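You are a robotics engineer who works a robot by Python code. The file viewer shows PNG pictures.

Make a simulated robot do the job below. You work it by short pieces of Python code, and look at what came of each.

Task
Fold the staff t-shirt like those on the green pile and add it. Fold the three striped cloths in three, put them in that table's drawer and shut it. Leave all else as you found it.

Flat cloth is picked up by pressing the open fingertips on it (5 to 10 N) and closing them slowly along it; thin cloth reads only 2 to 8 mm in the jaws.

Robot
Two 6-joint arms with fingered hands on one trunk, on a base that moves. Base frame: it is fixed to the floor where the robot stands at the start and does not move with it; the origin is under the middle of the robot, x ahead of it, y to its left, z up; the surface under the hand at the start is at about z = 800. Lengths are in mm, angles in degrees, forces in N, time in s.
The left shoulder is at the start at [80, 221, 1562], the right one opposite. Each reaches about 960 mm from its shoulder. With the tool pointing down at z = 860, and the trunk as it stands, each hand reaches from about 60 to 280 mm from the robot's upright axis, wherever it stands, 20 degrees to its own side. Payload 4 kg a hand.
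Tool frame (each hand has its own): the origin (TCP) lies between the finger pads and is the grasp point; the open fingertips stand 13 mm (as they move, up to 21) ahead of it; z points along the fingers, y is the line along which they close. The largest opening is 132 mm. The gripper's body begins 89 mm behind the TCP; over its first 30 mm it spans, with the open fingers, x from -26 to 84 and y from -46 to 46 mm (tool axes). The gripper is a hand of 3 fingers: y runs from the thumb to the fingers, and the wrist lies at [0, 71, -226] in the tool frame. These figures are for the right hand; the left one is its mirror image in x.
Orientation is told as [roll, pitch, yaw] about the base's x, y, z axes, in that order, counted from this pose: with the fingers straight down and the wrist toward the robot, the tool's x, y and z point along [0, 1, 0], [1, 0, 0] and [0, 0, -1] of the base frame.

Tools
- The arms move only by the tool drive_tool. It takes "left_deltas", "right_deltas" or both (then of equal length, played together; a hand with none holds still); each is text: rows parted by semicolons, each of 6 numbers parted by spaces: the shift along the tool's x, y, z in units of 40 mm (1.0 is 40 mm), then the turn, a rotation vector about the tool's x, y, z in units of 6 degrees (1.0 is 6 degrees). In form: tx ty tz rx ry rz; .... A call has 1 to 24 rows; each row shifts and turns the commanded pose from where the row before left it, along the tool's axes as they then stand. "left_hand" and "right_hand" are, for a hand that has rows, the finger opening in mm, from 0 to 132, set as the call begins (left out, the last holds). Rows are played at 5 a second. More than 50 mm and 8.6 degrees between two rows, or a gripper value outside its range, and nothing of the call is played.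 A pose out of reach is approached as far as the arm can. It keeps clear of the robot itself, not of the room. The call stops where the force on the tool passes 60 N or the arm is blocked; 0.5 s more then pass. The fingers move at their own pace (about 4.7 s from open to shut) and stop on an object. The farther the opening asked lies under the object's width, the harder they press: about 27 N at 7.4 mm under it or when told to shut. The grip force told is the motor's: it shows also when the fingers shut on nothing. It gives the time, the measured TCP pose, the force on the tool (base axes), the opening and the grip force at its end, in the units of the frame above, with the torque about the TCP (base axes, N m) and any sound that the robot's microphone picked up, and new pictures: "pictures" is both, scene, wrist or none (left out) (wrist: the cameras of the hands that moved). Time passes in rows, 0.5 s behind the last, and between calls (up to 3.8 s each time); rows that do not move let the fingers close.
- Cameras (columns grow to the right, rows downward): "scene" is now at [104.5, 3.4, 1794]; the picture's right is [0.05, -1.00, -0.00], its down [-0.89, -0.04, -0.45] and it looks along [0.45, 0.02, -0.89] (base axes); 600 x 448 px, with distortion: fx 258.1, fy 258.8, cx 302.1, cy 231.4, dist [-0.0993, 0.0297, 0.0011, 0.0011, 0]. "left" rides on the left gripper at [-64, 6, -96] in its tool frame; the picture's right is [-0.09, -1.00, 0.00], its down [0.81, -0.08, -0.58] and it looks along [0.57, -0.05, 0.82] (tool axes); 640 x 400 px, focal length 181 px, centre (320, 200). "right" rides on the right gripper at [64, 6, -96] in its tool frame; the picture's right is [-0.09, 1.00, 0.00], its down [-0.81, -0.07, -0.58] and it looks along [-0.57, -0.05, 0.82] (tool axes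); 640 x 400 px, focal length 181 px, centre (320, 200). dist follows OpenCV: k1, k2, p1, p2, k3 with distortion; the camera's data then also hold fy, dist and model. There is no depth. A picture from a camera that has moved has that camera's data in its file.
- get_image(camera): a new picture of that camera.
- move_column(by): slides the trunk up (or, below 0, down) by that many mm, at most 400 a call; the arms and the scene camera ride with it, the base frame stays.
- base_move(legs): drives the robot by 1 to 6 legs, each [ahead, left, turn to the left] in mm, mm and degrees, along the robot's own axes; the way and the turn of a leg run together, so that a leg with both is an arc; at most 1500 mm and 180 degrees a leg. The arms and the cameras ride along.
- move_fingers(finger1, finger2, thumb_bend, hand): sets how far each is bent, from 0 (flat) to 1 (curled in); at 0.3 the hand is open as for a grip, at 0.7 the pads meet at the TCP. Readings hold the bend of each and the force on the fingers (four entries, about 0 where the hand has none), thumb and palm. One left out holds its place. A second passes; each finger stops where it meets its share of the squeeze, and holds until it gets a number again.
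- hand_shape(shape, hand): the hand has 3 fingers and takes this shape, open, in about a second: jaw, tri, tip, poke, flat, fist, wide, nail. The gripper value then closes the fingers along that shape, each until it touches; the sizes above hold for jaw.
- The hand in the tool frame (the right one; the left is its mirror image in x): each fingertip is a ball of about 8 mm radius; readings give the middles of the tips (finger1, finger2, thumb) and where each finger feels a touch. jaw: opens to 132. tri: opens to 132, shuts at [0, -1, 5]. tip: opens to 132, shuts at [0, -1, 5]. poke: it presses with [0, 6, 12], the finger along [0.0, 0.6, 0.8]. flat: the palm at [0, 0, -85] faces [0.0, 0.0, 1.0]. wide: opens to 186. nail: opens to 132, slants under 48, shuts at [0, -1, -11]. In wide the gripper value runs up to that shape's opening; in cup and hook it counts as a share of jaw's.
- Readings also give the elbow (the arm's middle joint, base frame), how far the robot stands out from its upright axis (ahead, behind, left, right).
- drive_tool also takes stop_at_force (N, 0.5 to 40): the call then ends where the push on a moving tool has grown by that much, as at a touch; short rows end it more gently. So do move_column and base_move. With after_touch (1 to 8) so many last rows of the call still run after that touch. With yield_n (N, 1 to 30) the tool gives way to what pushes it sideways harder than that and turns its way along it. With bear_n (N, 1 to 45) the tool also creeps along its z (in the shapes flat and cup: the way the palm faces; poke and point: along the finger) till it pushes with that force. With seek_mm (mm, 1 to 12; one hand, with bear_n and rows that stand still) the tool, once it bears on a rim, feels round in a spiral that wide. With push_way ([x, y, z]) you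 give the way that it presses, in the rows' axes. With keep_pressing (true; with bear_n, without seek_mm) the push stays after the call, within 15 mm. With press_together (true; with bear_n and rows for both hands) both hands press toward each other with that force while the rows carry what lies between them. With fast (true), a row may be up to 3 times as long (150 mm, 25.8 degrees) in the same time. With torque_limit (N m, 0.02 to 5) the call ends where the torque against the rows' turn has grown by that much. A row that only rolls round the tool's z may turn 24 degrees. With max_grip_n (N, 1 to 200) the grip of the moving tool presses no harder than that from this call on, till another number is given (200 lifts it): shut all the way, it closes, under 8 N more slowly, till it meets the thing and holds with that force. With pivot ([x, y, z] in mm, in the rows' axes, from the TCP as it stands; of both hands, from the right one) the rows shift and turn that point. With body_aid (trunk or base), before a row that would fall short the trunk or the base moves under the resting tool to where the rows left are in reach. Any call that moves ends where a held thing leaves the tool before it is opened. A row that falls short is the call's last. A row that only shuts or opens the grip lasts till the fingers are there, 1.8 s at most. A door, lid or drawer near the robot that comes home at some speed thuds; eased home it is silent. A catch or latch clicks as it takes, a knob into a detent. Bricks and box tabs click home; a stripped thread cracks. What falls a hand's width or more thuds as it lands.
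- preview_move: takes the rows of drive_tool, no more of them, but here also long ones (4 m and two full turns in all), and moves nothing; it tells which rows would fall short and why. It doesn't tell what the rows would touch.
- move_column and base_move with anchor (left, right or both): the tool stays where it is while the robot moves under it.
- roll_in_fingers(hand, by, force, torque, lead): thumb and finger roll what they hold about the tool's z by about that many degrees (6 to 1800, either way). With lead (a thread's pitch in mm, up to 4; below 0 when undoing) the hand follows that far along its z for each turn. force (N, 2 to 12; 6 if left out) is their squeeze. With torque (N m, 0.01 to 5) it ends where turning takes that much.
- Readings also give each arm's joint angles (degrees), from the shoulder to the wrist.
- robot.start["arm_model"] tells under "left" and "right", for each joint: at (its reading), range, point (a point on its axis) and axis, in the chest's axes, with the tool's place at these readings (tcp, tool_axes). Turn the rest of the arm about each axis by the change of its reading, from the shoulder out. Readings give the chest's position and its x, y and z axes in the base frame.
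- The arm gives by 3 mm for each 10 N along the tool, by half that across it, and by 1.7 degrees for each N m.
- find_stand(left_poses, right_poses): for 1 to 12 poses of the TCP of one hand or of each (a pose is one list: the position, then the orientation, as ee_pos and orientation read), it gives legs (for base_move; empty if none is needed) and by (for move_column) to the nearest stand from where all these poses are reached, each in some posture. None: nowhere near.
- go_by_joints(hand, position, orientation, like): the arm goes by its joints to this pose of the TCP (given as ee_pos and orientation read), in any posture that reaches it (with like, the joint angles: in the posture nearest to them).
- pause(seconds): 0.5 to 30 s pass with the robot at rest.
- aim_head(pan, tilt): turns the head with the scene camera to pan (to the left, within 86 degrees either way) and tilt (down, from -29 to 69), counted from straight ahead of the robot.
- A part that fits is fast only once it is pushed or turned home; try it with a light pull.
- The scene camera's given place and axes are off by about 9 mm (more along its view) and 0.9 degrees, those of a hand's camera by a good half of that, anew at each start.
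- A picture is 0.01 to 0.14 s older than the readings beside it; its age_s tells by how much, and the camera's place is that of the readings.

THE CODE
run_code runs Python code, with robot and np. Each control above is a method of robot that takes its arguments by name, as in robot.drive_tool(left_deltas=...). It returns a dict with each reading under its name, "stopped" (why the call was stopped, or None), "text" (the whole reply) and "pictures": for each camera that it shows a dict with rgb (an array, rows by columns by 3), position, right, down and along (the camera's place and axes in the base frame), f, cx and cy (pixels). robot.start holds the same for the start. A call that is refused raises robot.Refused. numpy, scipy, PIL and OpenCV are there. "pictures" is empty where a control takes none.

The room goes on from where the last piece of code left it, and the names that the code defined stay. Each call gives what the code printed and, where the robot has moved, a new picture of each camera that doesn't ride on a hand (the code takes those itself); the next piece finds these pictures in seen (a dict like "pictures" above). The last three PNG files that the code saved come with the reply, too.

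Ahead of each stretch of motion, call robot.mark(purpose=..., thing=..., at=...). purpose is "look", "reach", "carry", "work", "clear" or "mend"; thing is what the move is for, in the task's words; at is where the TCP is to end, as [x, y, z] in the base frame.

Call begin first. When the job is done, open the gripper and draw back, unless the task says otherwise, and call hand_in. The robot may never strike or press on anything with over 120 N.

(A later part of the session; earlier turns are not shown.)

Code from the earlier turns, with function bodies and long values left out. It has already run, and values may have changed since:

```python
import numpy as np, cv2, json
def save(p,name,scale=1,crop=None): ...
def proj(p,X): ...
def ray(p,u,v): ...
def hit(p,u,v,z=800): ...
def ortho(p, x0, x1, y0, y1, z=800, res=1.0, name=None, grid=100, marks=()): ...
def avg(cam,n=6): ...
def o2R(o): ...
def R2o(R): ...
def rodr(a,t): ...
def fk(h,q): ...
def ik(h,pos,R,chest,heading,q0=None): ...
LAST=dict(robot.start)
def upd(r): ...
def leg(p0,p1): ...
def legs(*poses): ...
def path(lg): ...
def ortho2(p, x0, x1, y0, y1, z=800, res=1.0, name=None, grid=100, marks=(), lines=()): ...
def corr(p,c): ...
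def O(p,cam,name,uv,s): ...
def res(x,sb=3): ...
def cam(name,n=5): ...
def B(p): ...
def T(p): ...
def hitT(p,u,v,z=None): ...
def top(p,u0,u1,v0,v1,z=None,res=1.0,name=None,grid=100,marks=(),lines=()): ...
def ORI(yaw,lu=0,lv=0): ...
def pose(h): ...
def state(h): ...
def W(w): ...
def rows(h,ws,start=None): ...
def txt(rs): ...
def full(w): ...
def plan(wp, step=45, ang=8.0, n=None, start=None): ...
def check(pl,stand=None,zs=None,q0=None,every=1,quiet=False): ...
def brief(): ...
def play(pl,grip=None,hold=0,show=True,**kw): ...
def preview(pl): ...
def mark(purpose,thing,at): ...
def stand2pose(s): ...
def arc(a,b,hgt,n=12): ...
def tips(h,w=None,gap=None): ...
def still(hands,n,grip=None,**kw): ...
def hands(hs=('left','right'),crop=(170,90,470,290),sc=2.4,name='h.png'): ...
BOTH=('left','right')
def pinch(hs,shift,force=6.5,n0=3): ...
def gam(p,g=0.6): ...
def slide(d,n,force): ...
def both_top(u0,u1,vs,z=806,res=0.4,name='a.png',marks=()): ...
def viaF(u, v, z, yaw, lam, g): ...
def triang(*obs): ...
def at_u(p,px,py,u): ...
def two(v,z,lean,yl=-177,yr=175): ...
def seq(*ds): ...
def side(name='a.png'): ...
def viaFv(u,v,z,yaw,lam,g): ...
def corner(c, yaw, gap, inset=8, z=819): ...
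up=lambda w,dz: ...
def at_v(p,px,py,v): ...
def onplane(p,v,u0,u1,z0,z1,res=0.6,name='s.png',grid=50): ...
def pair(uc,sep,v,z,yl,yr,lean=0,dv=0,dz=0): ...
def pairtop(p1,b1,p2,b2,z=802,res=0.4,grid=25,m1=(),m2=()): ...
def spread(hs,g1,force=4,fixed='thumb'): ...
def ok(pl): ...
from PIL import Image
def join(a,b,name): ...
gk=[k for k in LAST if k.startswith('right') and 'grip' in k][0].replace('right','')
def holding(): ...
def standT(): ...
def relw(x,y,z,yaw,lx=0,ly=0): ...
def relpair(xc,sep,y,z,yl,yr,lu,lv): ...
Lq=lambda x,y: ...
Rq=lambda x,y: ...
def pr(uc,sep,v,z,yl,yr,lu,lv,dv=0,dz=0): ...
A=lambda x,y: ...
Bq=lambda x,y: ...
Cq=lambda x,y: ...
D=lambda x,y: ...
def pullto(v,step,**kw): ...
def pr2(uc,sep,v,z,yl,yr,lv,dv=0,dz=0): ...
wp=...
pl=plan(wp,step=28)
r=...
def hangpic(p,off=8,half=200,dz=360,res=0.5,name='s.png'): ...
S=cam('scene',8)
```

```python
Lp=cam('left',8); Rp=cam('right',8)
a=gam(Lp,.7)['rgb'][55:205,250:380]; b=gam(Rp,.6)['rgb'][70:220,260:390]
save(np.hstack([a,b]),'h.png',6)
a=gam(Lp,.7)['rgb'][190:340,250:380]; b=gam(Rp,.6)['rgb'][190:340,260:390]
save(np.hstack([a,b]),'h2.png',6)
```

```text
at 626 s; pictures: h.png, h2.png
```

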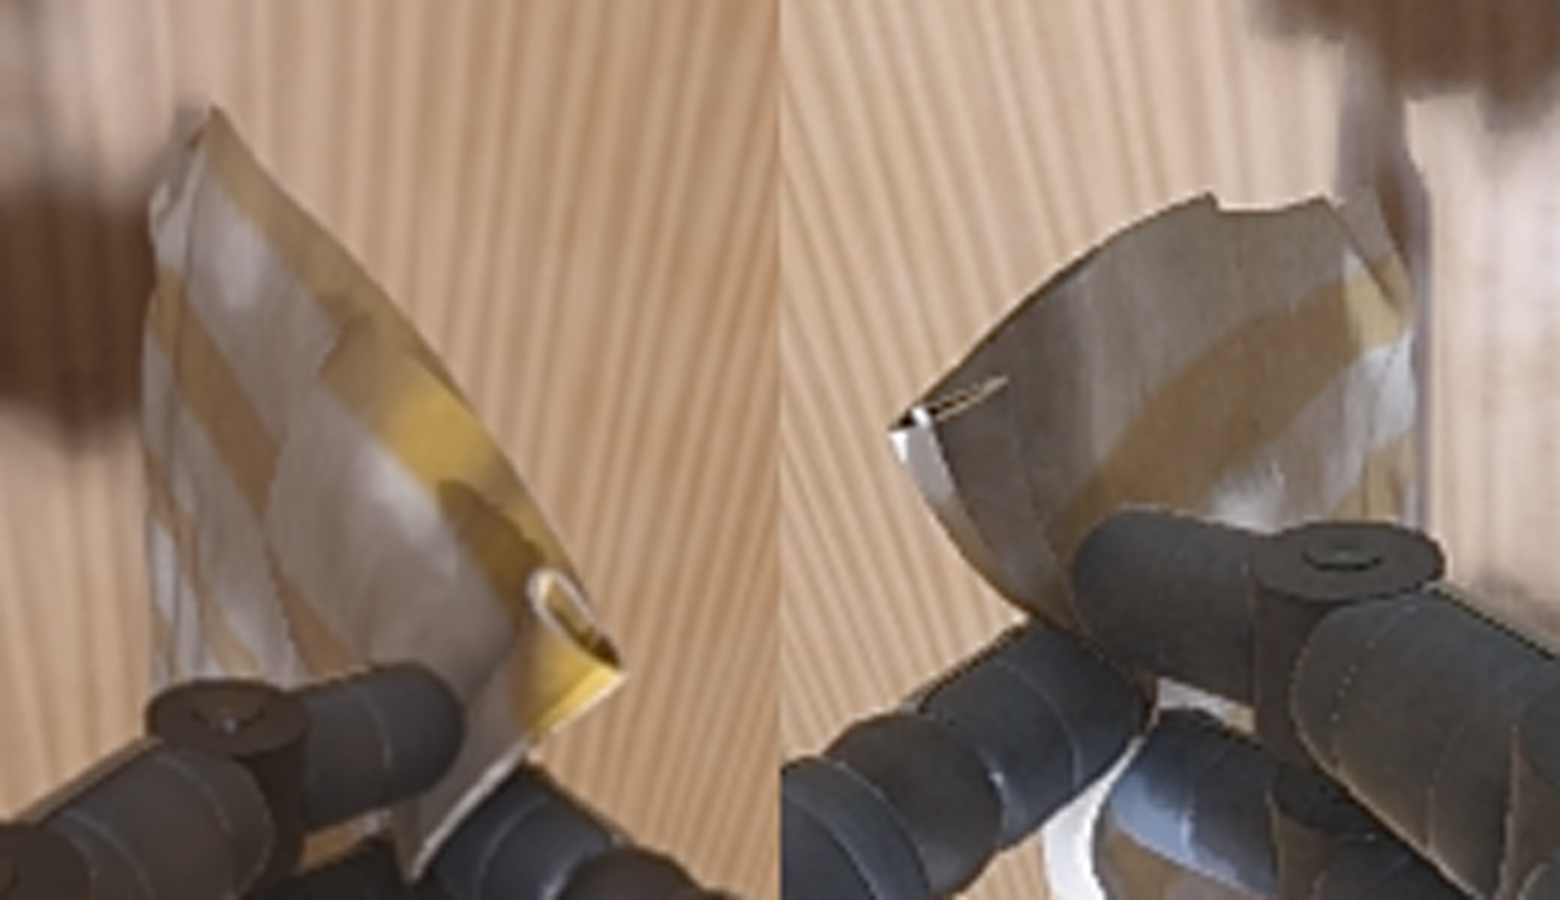

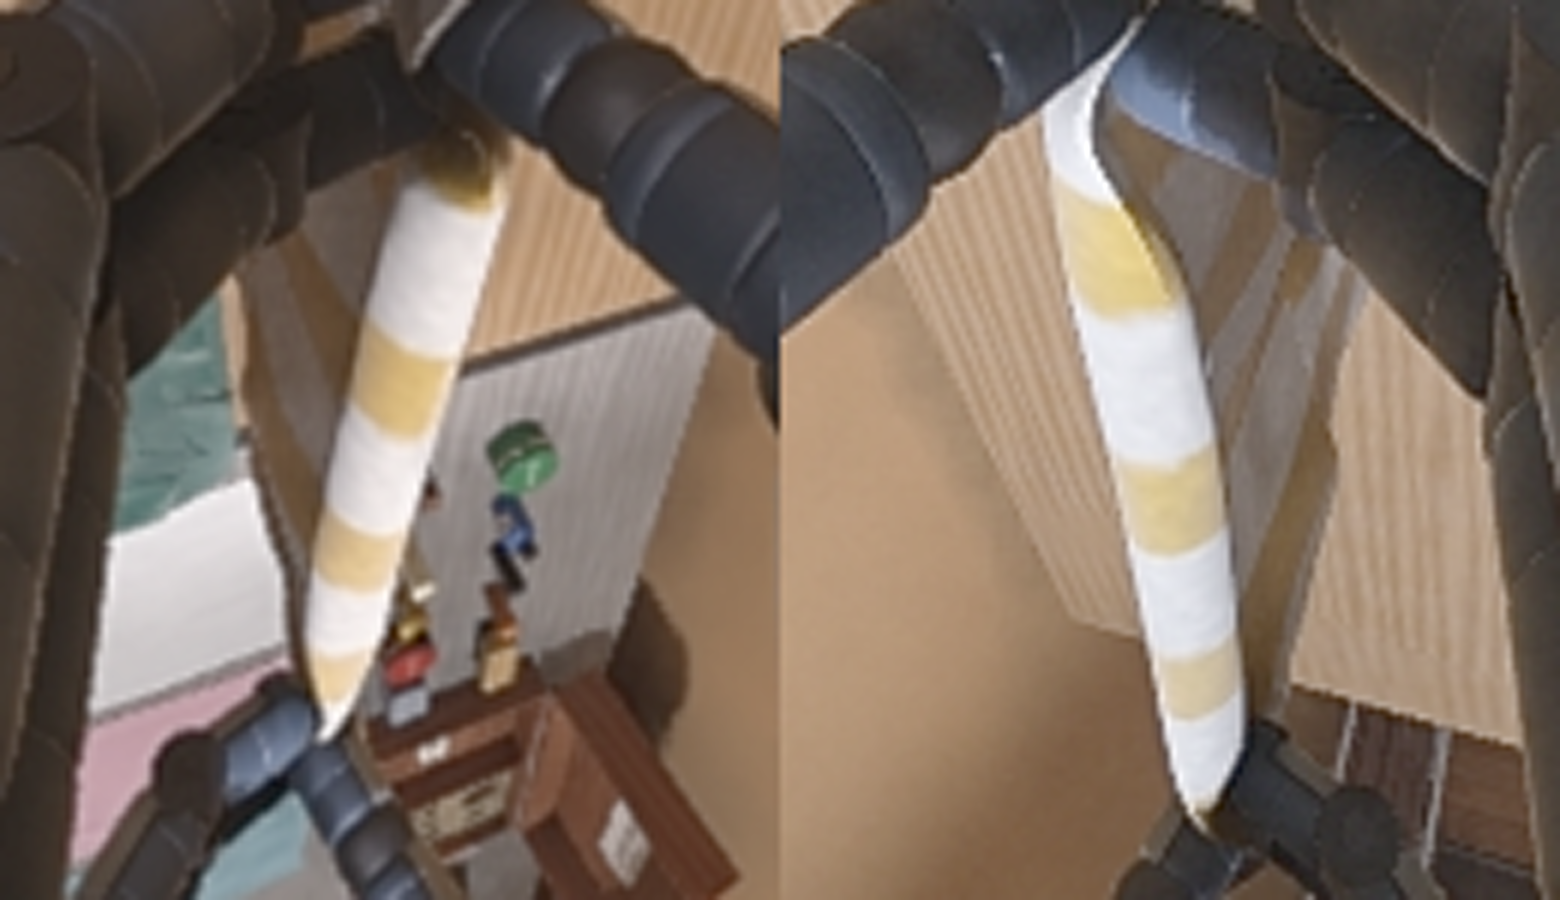

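```python
def rel(t):
    u,v,a=standT(); c,s=np.cos(np.radians(a)),np.sin(np.radians(a)); d=np.array(t[:2])-[u,v]
    return np.array([c*d[0]+s*d[1],-s*d[0]+c*d[1],t[2]])
try:
    print(triang([(Lp,285.5,72.5),(S,254.4,205.6)]))
except Exception as e: print('err',e)
```

```text
err not enough values to unpack (expected 3, got 2)
at 626 s; pictures: none, as the robot has not moved
```

```python
print('left bottom',rel(triang((Lp,285.5,72.5),(S,254.4,205.6))).round())
print('right bottom',rel(triang((Rp,359.7,101.2),(S,331.9,208.1))).round())
print('right kink',rel(triang((Rp,351,103),(S,336,196))).round())
print([rel(state(h)).round() for h in BOTH])
for sv in(-740,-780):
    print('stand',sv)
    st=(935,sv,0)
    start={'left':np.array([935-99.5,sv+685,1135,-177,0,-22]),'right':np.array([935+99.5,sv+685,1135,177,0,-22])}
    wp=seq(pr2(935,199,-190,1010,-177,177,-24),pr2(935,199,-170,972,-177,177,-24),pr2(935,199,-100,915,-177,177,-26),pr2(935,199,-42,858,-177,177,-27),pr2(935,199,-52,818,-177,177,-29),pr2(935,199,-105,795,-176,176,-35),pr2(935,199,-150,750,-176,176,-40))
    pl=plan(wp,step=30,start=start); check(pl,stand=st,every=4)
```

```text
left bottom [-158.  716.  888.]
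right bottom [110. 710. 876.]
right kink [118. 710. 938.]
[array([ -99.,  684., 1135.]), array([  99.,  685., 1135.])]
stand -740
l [ 836.  -83. 1126. -177.    0.  -22.] [ -16.   32.    0.  116.  -16.  -88. -169.] e0 elbow [ 780. -435. 1035.]
l [ 836. -176. 1061. -177.    0.  -24.] [ -21.   14.    0.  132.  -21.  -85. -166.] e0 elbow [ 760. -539.  976.]
l [ 836. -157.  958. -177.    0.  -24.] [ -20.    5.    0.  122.  -22.  -66. -159.] e0 elbow [ 738. -593.  961.]
l [ 836.  -64.  889. -177.    0.  -26.] [ -16.   12.    0.   99.  -23.  -48. -155.] e0 elbow [ 746. -548.  972.]
l [ 836.  -84.  804. -176.    0.  -33.] [ -18.    5.    0.   91.  -41.  -30. -135.] e0 elbow [ 735. -593.  960.]
l [ 836. -150.  750. -176.    0.  -40.] [-22.  -6.   0.  89. -80. -25. -94.] e0 elbow [ 714. -660.  954.]
left worst 0.0 maxdq 16 elbow zmin 954
r [1034.  -83. 1126.  177.    0.  -22.] [ -16.   32.    0.  116.  -16.  -88. -169.] e0 elbow [1090. -435. 1035.]
r [1034. -176. 1061.  177.    0.  -24.] [ -21.   14.    0.  132.  -21.  -85. -166.] e0 elbow [1110. -539.  976.]
r [1034. -157.  958.  177.    0.  -24.] [ -20.    5.    0.  122.  -22.  -66. -159.] e0 elbow [1132. -593.  961.]
r [1034.  -64.  889.  177.    0.  -26.] [ -16.   12.    0.   99.  -23.  -48. -155.] e0 elbow [1124. -548.  972.]
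r [1034.  -84.  804.  176.    0.  -33.] [ -18.    5.    0.   90.  -41.  -30. -135.] e0 elbow [1135. -593.  960.]
r [1034. -150.  750.  176.    0.  -40.] [-22.  -6.   0.  89. -80. -25. -94.] e0 elbow [1156. -660.  954.]
right worst 0.0 maxdq 16 elbow zmin 954
stand -780
l [ 836. -120. 1121. -177.    0.  -22.] [ -16.   32.    0.  116.  -16.  -87. -169.] e0 elbow [ 779. -477. 1033.]
l [ 836. -188. 1032. -177.    0.  -24.] [ -19.   13.    0.  126.  -20.  -78. -164.] e0 elbow [ 755. -582.  975.]
l [ 836. -133.  940. -177.    0.  -25.] [ -17.   12.    0.  109.  -20.  -59. -159.] e0 elbow [ 747. -591.  971.]
l [ 836.  -44.  867. -177.    0.  -27.] [ -14.   20.    0.   83.  -24.  -40. -153.] e0 elbow [ 755. -539.  992.]
l [ 836. -110.  791. -176.    0.  -36.] [ -18.    6.    0.   86.  -50.  -26. -125.] e0 elbow [ 737. -626.  962.]
l [ 836. -150.  750. -176.    0.  -40.] [-20.  -0.   0.  83. -80. -22. -94.] e0 elbow [ 727. -664.  956.]
left worst 0.0 maxdq 17 elbow zmin 956
r [1034. -120. 1121.  177.    0.  -22.] [ -16.   32.    0.  116.  -16.  -87. -169.] e0 elbow [1091. -477. 1033.]
r [1034. -188. 1032.  177.    0.  -24.] [ -19.   13.    0.  126.  -20.  -78. -164.] e0 elbow [1115. -582.  975.]
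r [1034. -133.  940.  177.    0.  -25.] [ -17.   12.    0.  109.  -20.  -59. -159.] e0 elbow [1123. -591.  971.]
r [1034.  -44.  867.  177.    0.  -27.] [ -14.   20.    0.   83.  -24.  -40. -153.] e0 elbow [1115. -539.  992.]
r [1034. -110.  791.  176.    0.  -36.] [ -18.    6.    0.   86.  -50.  -26. -125.] e0 elbow [1133. -626.  962.]
r [1034. -150.  750.  176.    0.  -40.] [-20.  -0.   0.  83. -80. -22. -94.] e0 elbow [1143. -664.  956.]
right worst 0.0 maxdq 17 elbow zmin 956
at 626 s; pictures: none, as the robot has not moved
```

```python
print('left low',rel(triang((Lp,275,90),(S,263.1,212.8))).round())
mark('carry','yellow striped cloth',[1041,-130,1135])
L=legs(stand2pose((775,-635,-3)),stand2pose((942,-815,0))); print(L)
r=upd(robot.base_move(legs=L)); print(r['stopped']); brief()
S=cam('scene',6); save(gam(S,.7),'sc.png',3,(150,100,480,400)); hangpic(gam(S,.7),off=18)
top(gam(S,.8),650,1250,-400,150,z=712,res=0.8,name='t.png',grid=50)
```

```text
left low [-130.  705.  861.]
[[-297.0, -91.8, 3.6], [-175.6, -171.7, 3.0]]
None
l [ 840.8 -126.3 1134.5 -176.8    0.1  -21.9] F [0.3, 0.3, 0.5] gap 0.0 grip 26.8 q [ -16.   36.    0.  111.  -16.  -87. -169.]
r [1039.6 -125.5 1133.9  177.6    0.1  -21.8] F [0.5, 0.2, 0.9] gap 0.0 grip 27.4 q [ -15.   36.    0.  112.  -15.  -87. -170.]
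base [ 939. -810.] 0.4 chest z 1330.2 t 630.3
at 631 s; pictures: scene, sc.png, s.png, t.png
```

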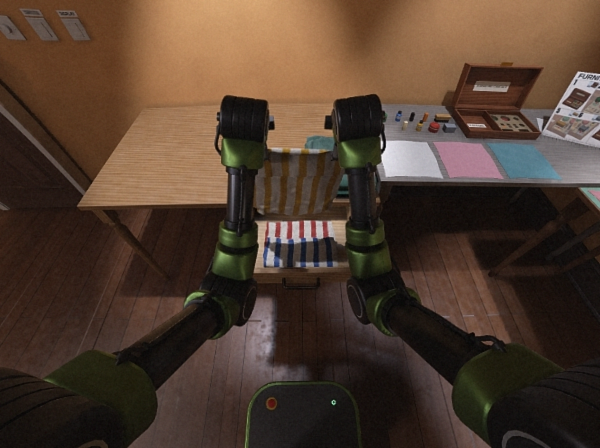

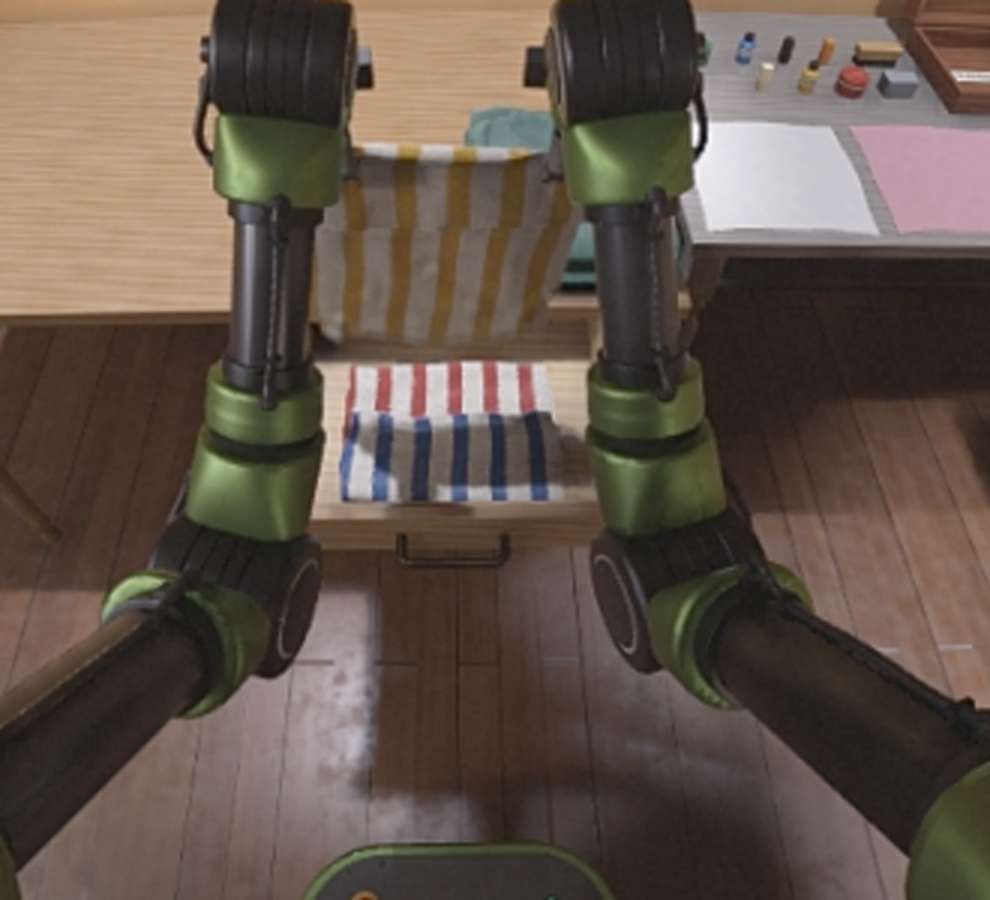

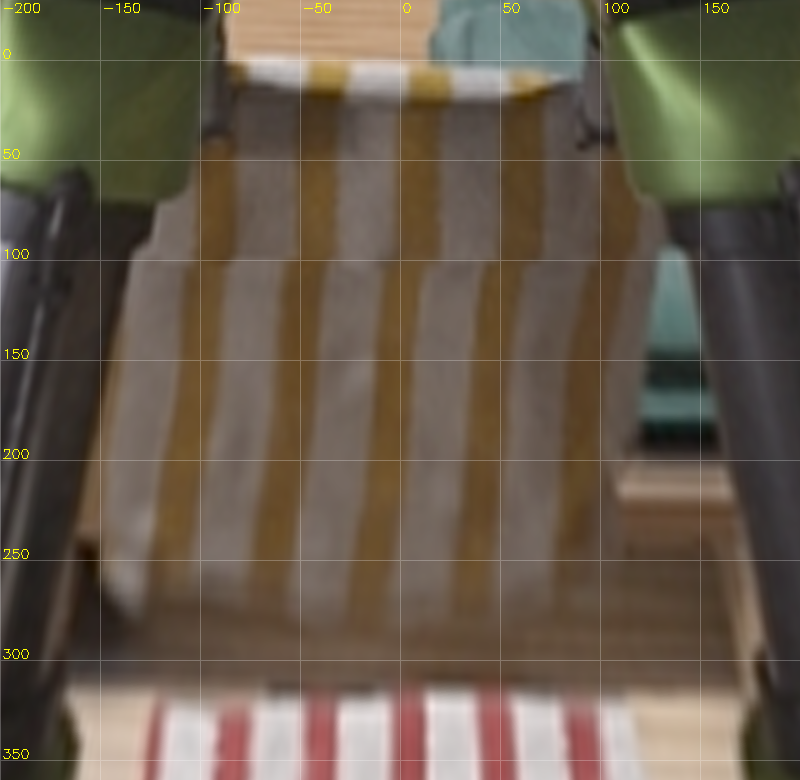

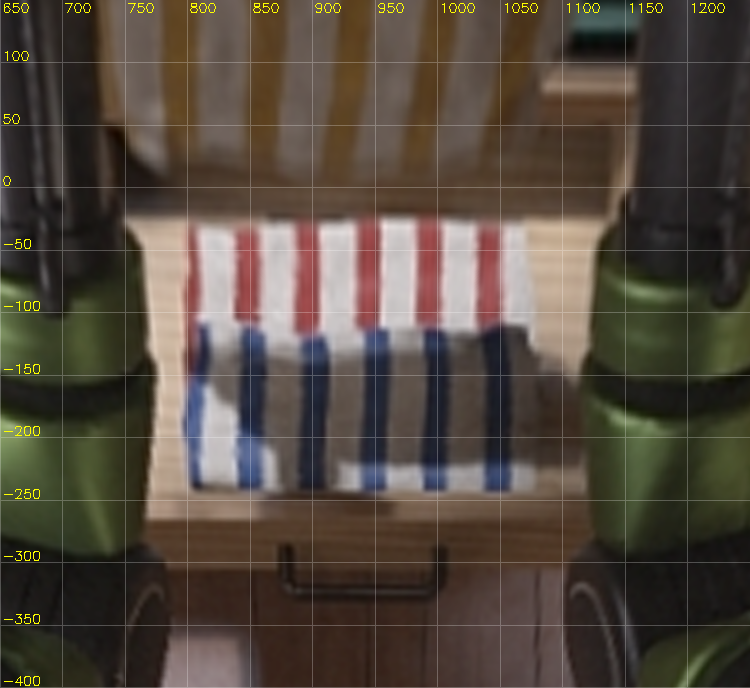

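```python
S=cam('scene',12); save(gam(S,.5),'sc.png',9,(245,170,355,230))
Lp=cam('left',8); Rp=cam('right',8)
a=gam(Lp,.55)['rgb'][55:205,250:380]; b=gam(Rp,.55)['rgb'][70:220,260:390]
save(np.hstack([a,b]),'h.png',6)
```

```text
at 634 s; pictures: sc.png, h.png
```

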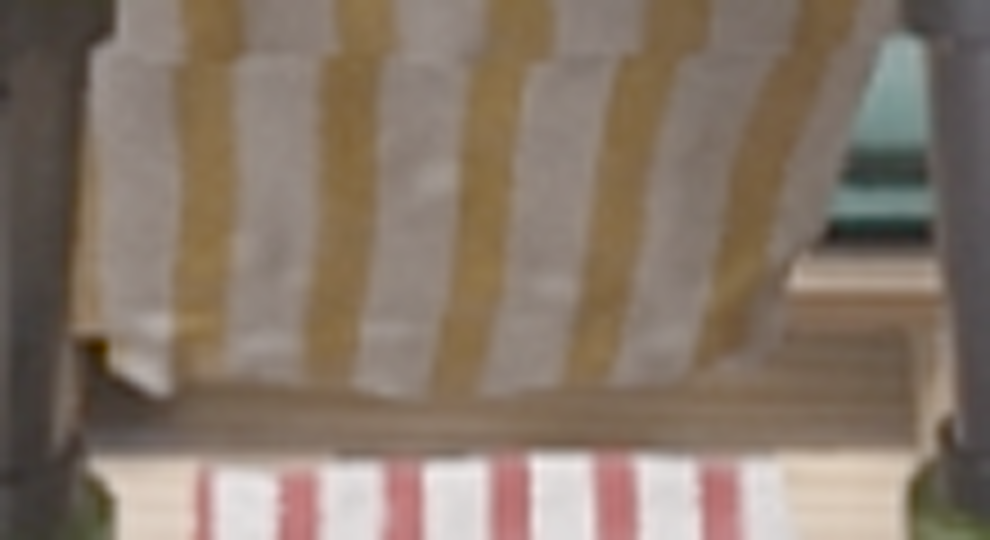

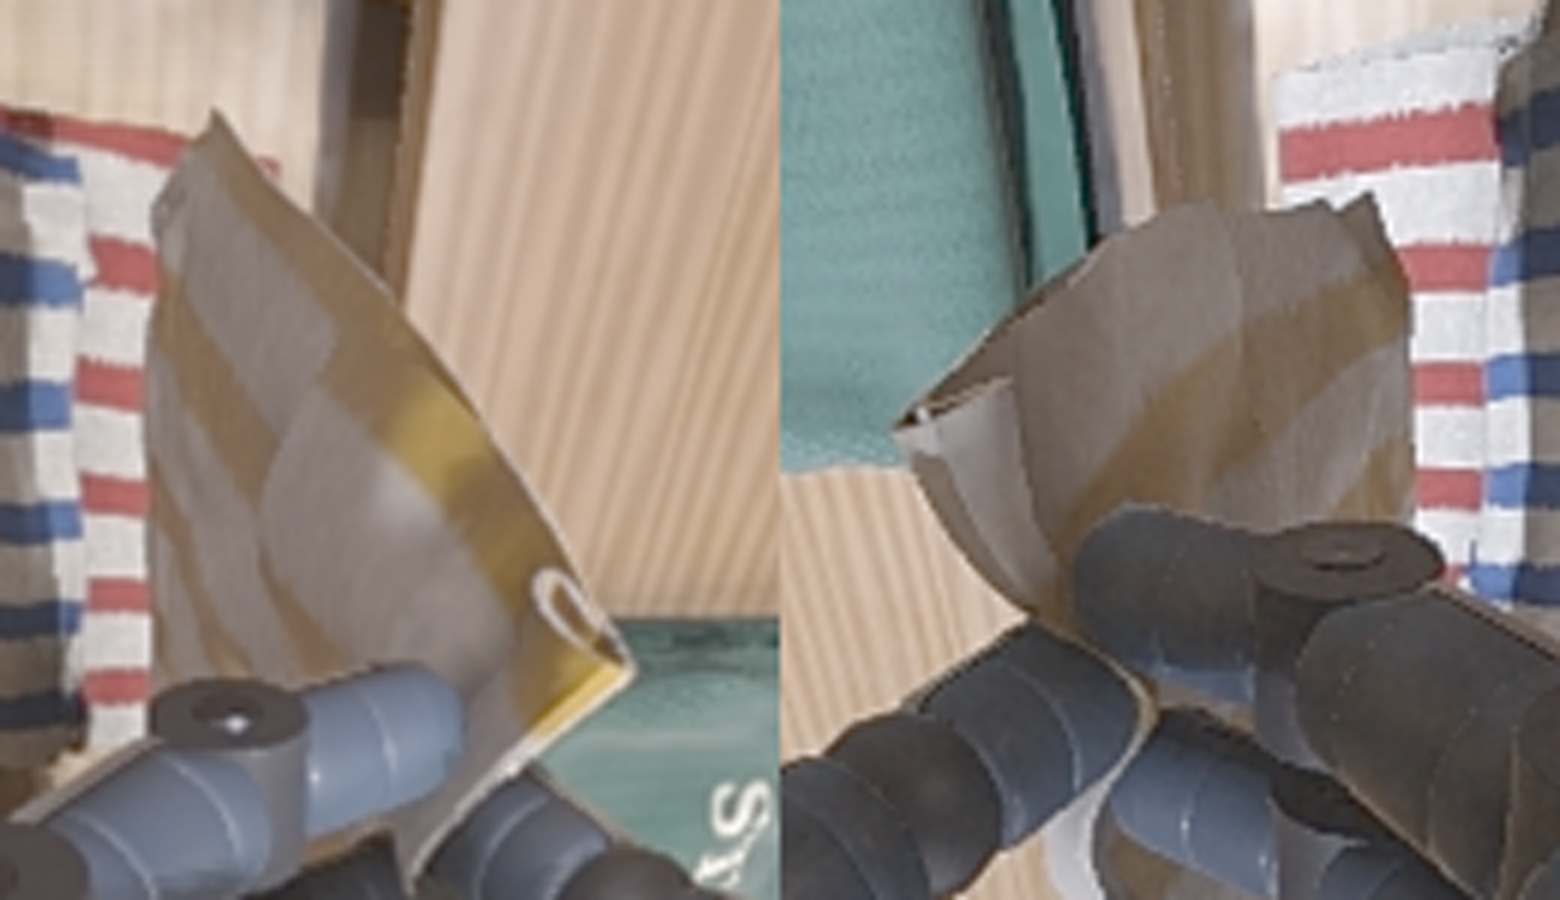

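```python
wp=seq(pr2(942,199,-180,1060,-177,177,-23,dz=9),pr2(943,199,-195,992,-177,177,-24,dz=12),pr2(943,199,-155,966,-177,177,-24,dz=12),pr2(943,199,-105,914,-177,177,-25,dz=12),pr2(943,199,-60,862,-177,177,-26,dz=11))
pl=plan(wp,step=22); print(len(pl['left'])); check(pl,quiet=True)
if ok(pl):
    mark('work','yellow striped cloth',pl['right'][-1])
    r=play(pl)
S=cam('scene',6); save(gam(S,.6),'sc.png',6,(225,170,385,290))
Lp,Rp=hands(crop=(120,20,520,380),sc=1.9)
```

```text
17
left worst 0.0 maxdq 5 elbow zmin 972
right worst 0.0 maxdq 5 elbow zmin 973
stopped: None ["left joints allow a turn about the tool's z of: [10.0, -340.0]", "right joints allow a turn about the tool's z of: [340.0, -10.0]"]
l [ 843.9  -60.3  857.3 -176.9    0.3  -26. ] F [0.8, 0.9, 0.9] gap 0.0 grip 26.9 q [ -14.   23.    0.   79.  -24.  -39. -152.]
r [1042.7  -60.5  867.4  177.1   -0.   -26.1] F [0.8, 0.4, 1.1] gap 0.0 grip 26.8 q [ -13.   22.    0.   81.  -23.  -40. -154.]
base [ 939. -810.] 0.4 chest z 1330.2 t 638.1
at 638 s; pictures: scene, sc.png, h.png
```

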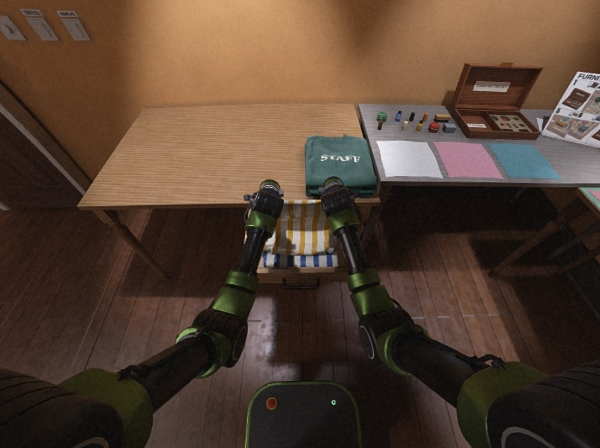

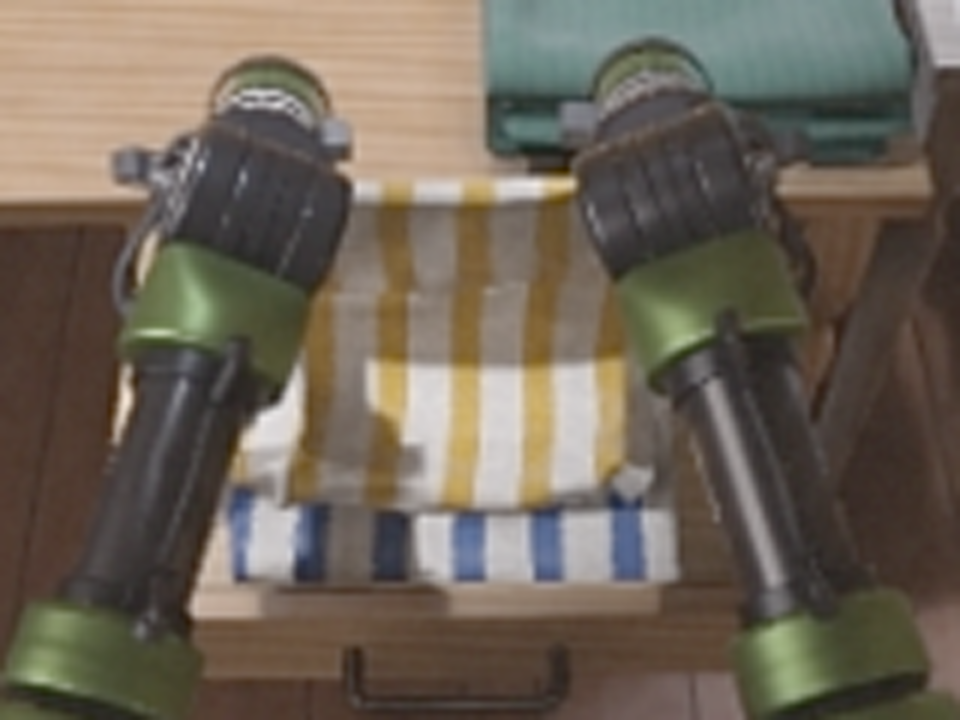

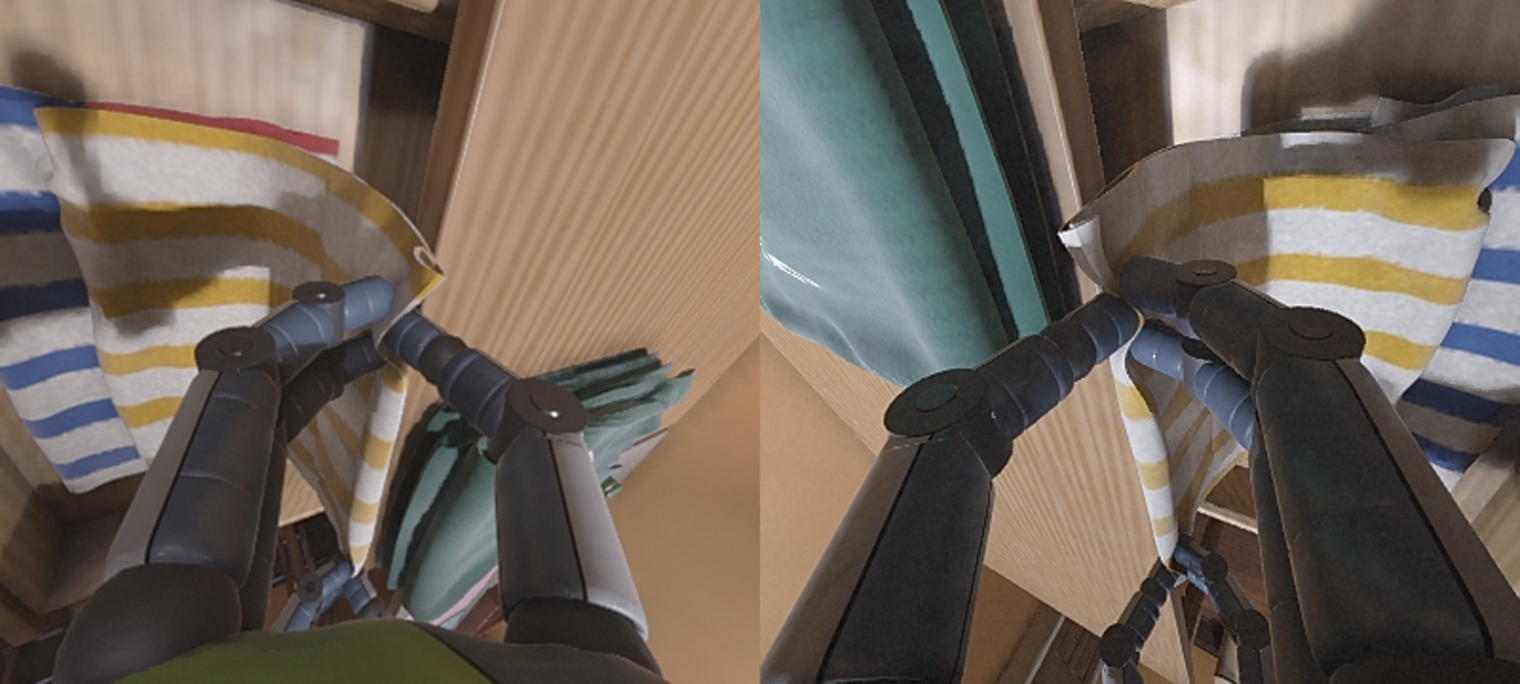

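```python
Lp=cam('left',8); Rp=cam('right',8); S=cam('scene',10)
pairtop(gam(Lp,.8),(760,1000,-260,0),gam(Rp,.7),(880,1120,-260,0),z=720,res=0.33)
top(gam(S,.6),740,1140,-300,50,z=720,res=0.45,name='t.png',grid=50)
a=gam(Lp,.7)['rgb'][55:275,110:250]; b=gam(Rp,.55)['rgb'][55:275,420:560]
save(np.hstack([a,b]),'h.png',5)
```

```text
at 638 s; pictures: a.png, t.png, h.png
```

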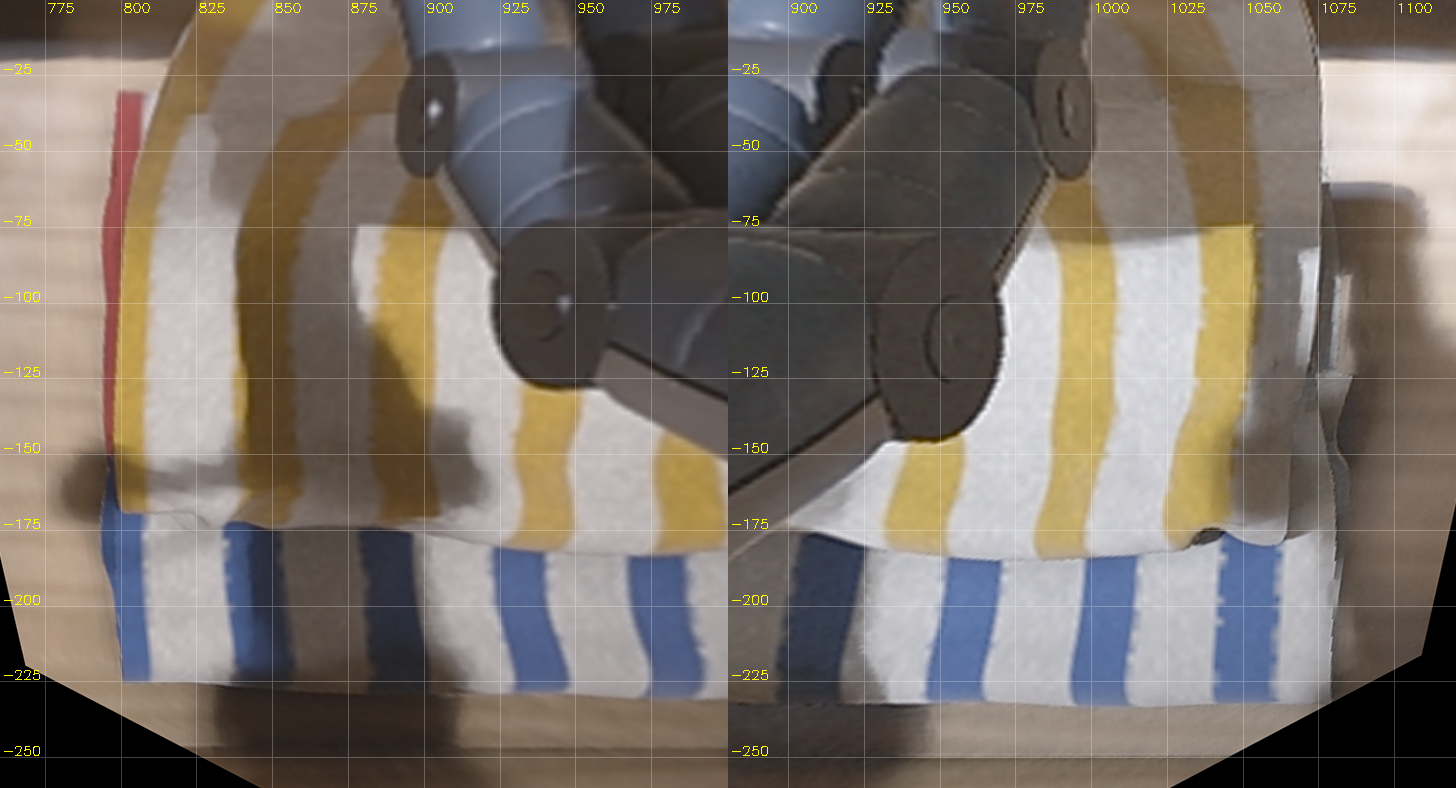

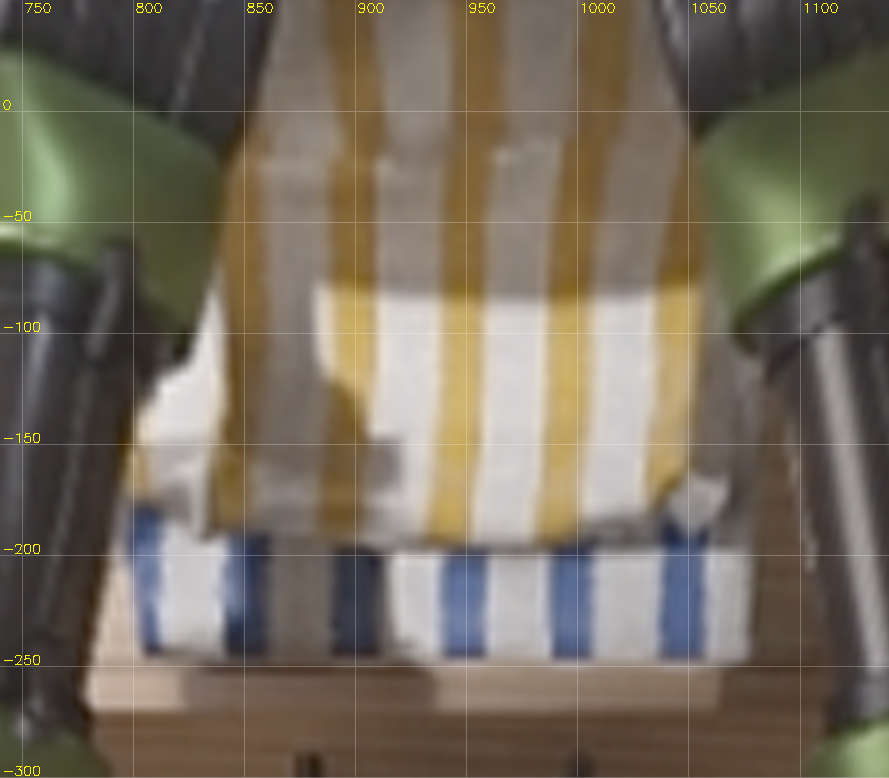

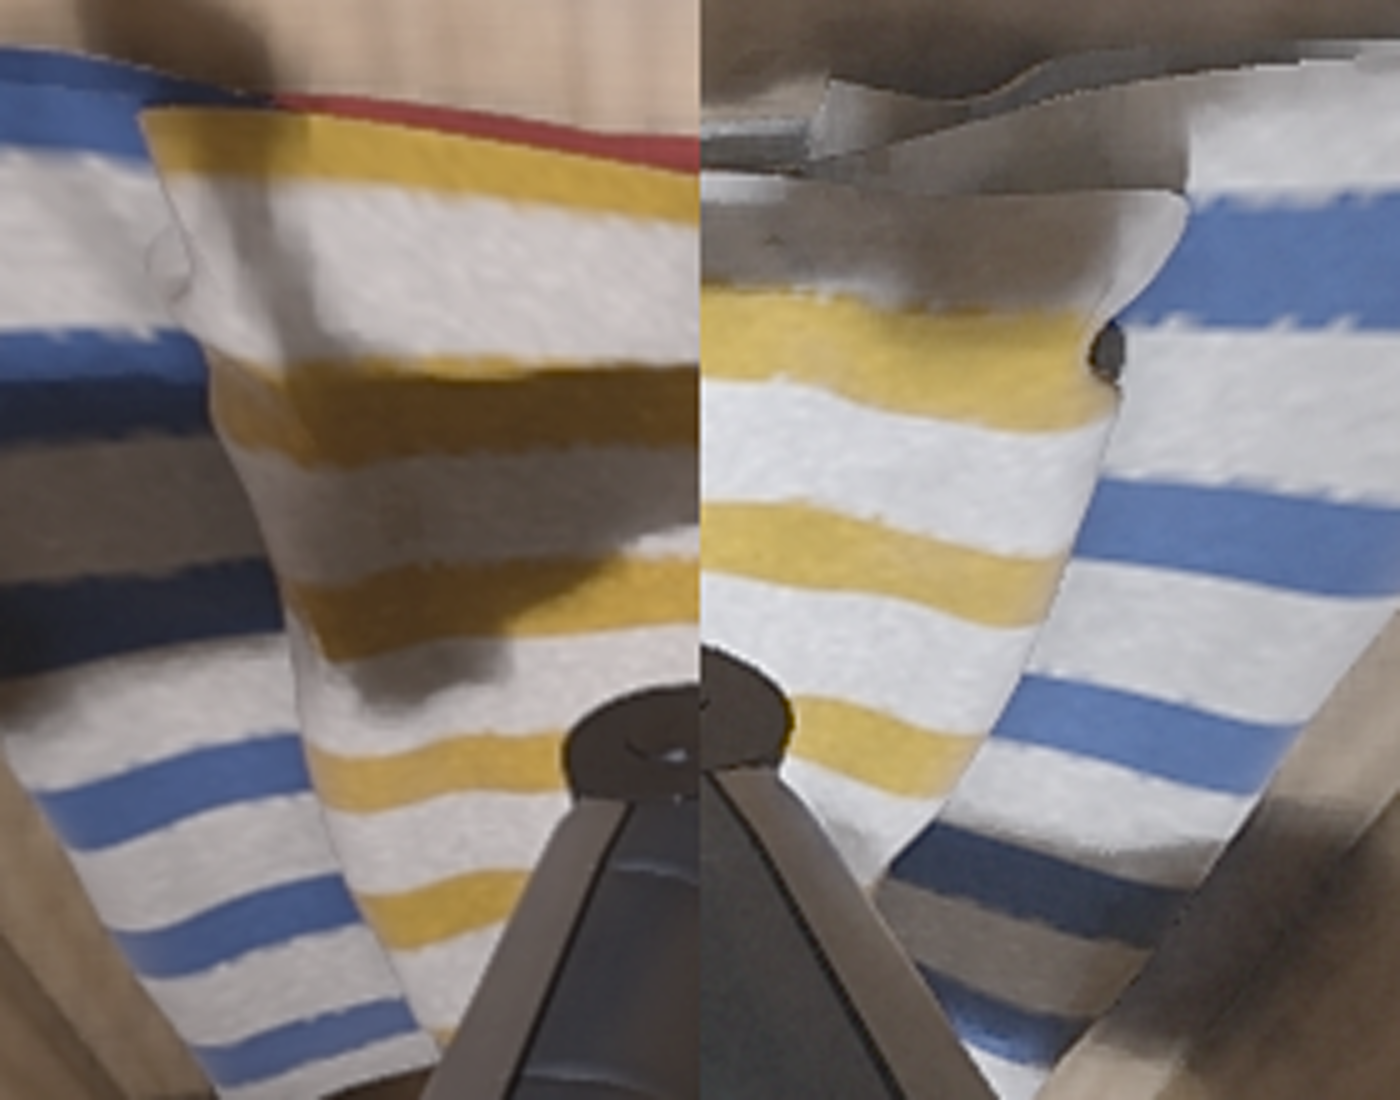

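```python
wp=seq(pr(942,199,-70,835,-177,177,0,-27,dz=9,dv=-1),pr(941,199,-88,813,-177,177,1,-29,dz=6,dv=-3),pr(940,199,-125,795,-176,176,2,-33,dz=3,dv=-6),pr(939,199,-152,771,-176,176,3,-36,dz=1,dv=-8),pr(938,199,-165,750,-176,176,3,-38,dv=-8))
pl=plan(wp,step=15); print(len(pl['left'])); check(pl,every=3)
if ok(pl):
    mark('work','yellow striped cloth',pl['right'][-1])
    r=play(pl,stop_at_force=8)
S=cam('scene',6); save(gam(S,.6),'sc.png',6,(225,170,385,290))
Lp,Rp=hands(crop=(120,20,520,380),sc=1.9)
```

```text
12
l [ 843.  -64.  844. -177.    0.  -26.] [ -14.   22.    0.   77.  -26.  -36. -151.] e0 elbow [ 764. -561.  999.]
l [ 842.  -83.  813. -177.   -1.  -29.] [ -15.   18.    0.   77.  -30.  -31. -145.] e0 elbow [ 758. -587.  985.]
l [ 841. -117.  796. -176.   -2.  -32.] [ -16.   11.    0.   82.  -38.  -26. -136.] e0 elbow [ 749. -629.  970.]
l [ 840. -146.  772. -176.   -3.  -36.] [ -16.    5.    0.   83.  -52.  -21. -121.] e0 elbow [ 741. -663.  961.]
l [ 838. -161.  750. -176.   -3.  -38.] [ -17.    3.    0.   81.  -70.  -19. -102.] e0 elbow [ 737. -678.  958.]
left worst 0.0 maxdq 10 elbow zmin 958
r [1042.  -64.  854.  177.   -0.  -26.] [ -13.   22.    0.   79.  -24.  -38. -153.] e0 elbow [1121. -561.  997.]
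r [1041.  -86.  819.  177.    1.  -29.] [ -14.   17.    0.   79.  -29.  -32. -146.] e0 elbow [1126. -589.  983.]
r [1040. -122.  800.  176.    2.  -32.] [ -16.   10.    0.   84.  -38.  -28. -136.] e0 elbow [1135. -634.  967.]
r [1039. -154.  773.  176.    3.  -36.] [ -17.    4.    0.   85.  -53.  -22. -120.] e0 elbow [1144. -670.  959.]
r [1038. -169.  750.  176.    3.  -38.] [ -18.    2.    0.   82.  -70.  -20. -101.] e0 elbow [1147. -683.  957.]
right worst 0.0 maxdq 10 elbow zmin 957
stopped: None ["left joints allow a turn about the tool's z of: [10.0, -330.0]", "right joints allow a turn about the tool's z of: [320.0, -10.0]"]
l [ 838.5 -161.   749.5 -176.1   -3.2  -38. ] F [0.3, 1.4, 0.9] gap 0.0 grip 27.2 q [ -17.    3.    0.   82.  -69.  -18. -102.]
r [1037.2 -169.2  749.9  176.1    3.   -37.8] F [1.2, 0.0, 1.1] gap 0.0 grip 26.9 q [ -18.    1.    0.   83.  -69.  -20. -102.]
base [ 939. -810.] 0.4 chest z 1330.2 t 645.5
at 648 s; pictures: scene, sc.png, h.png
```

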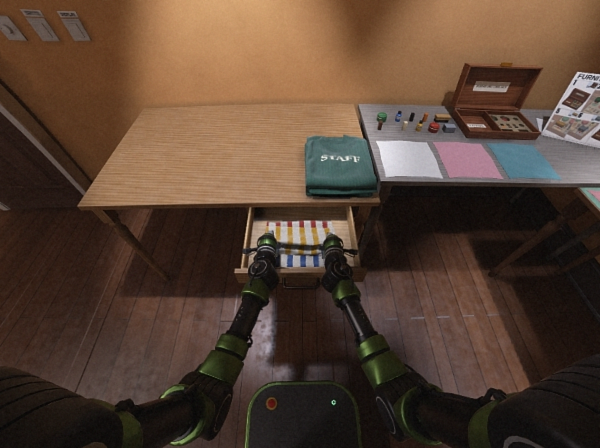

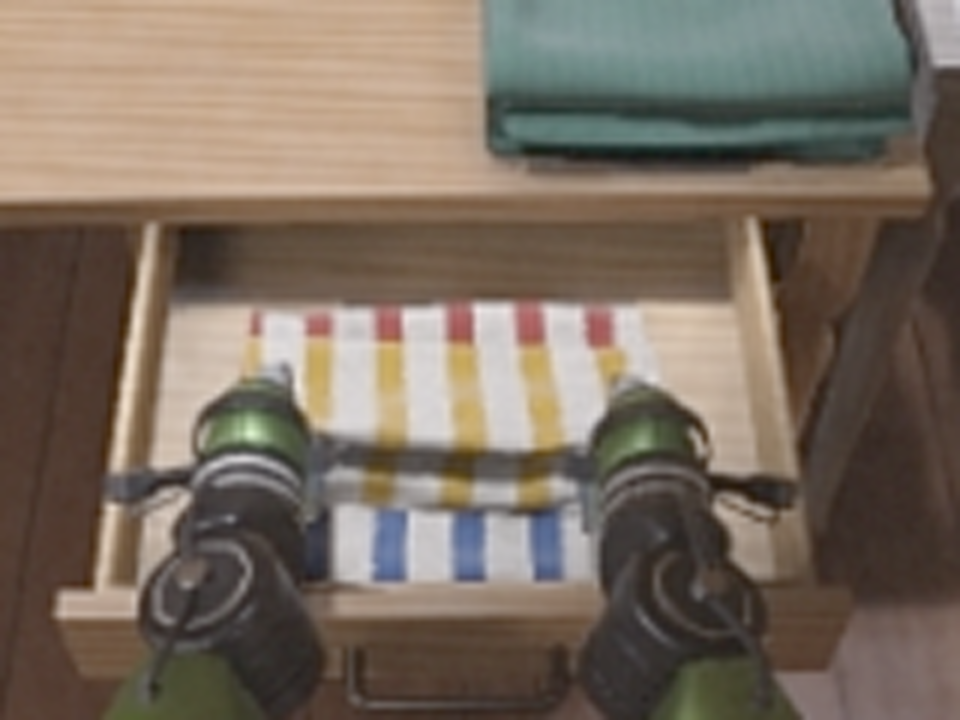

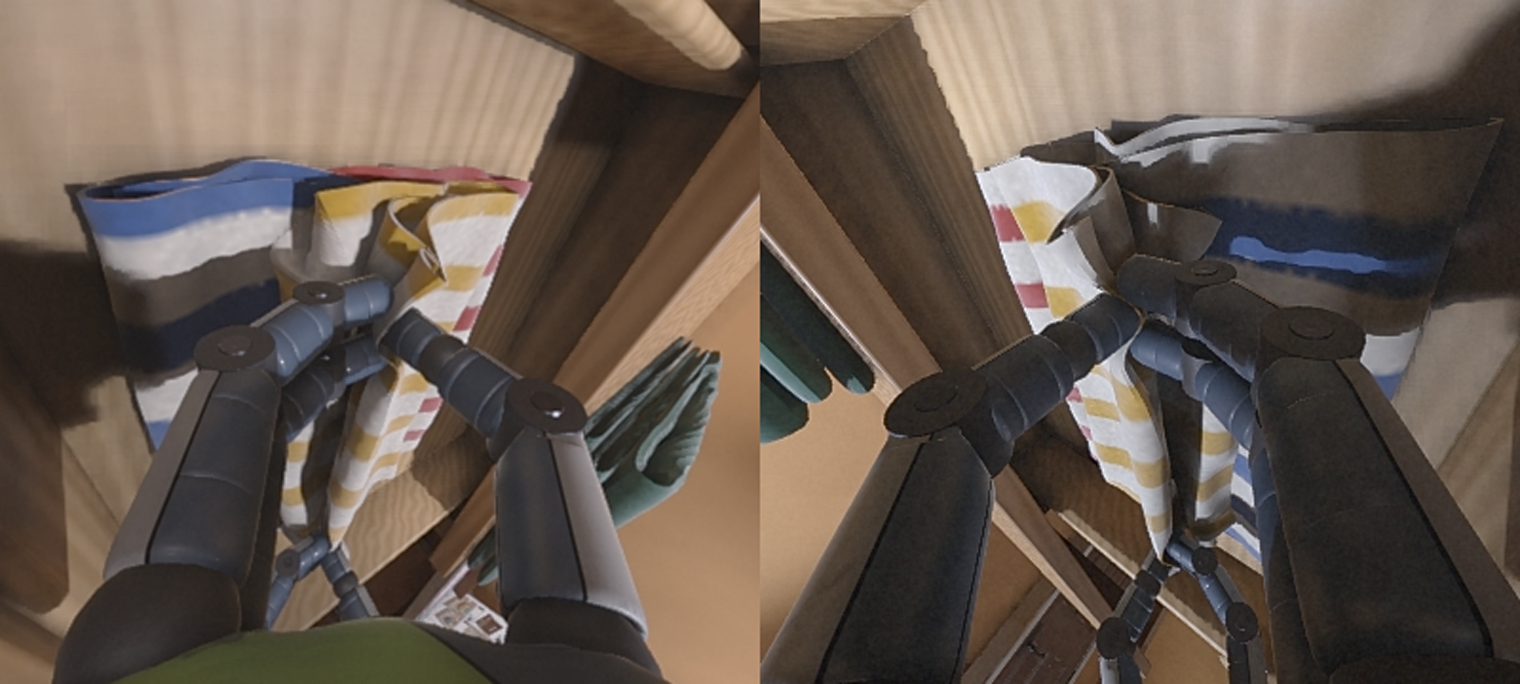

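```python
Lp=cam('left',8); Rp=cam('right',8); S=cam('scene',10)
top(gam(S,.6),740,1140,-300,50,z=722,res=0.45,name='t.png',grid=50)
a=gam(Lp,.7)['rgb'][85:235,240:410]; b=gam(Rp,.5)['rgb'][70:220,220:390]
save(np.hstack([a,b]),'h.png',5)
pairtop(gam(Lp,.8),(760,960,-260,0),gam(Rp,.6),(920,1120,-260,0),z=722,res=0.33)
```

```text
at 656 s; pictures: t.png, h.png, a.png
```

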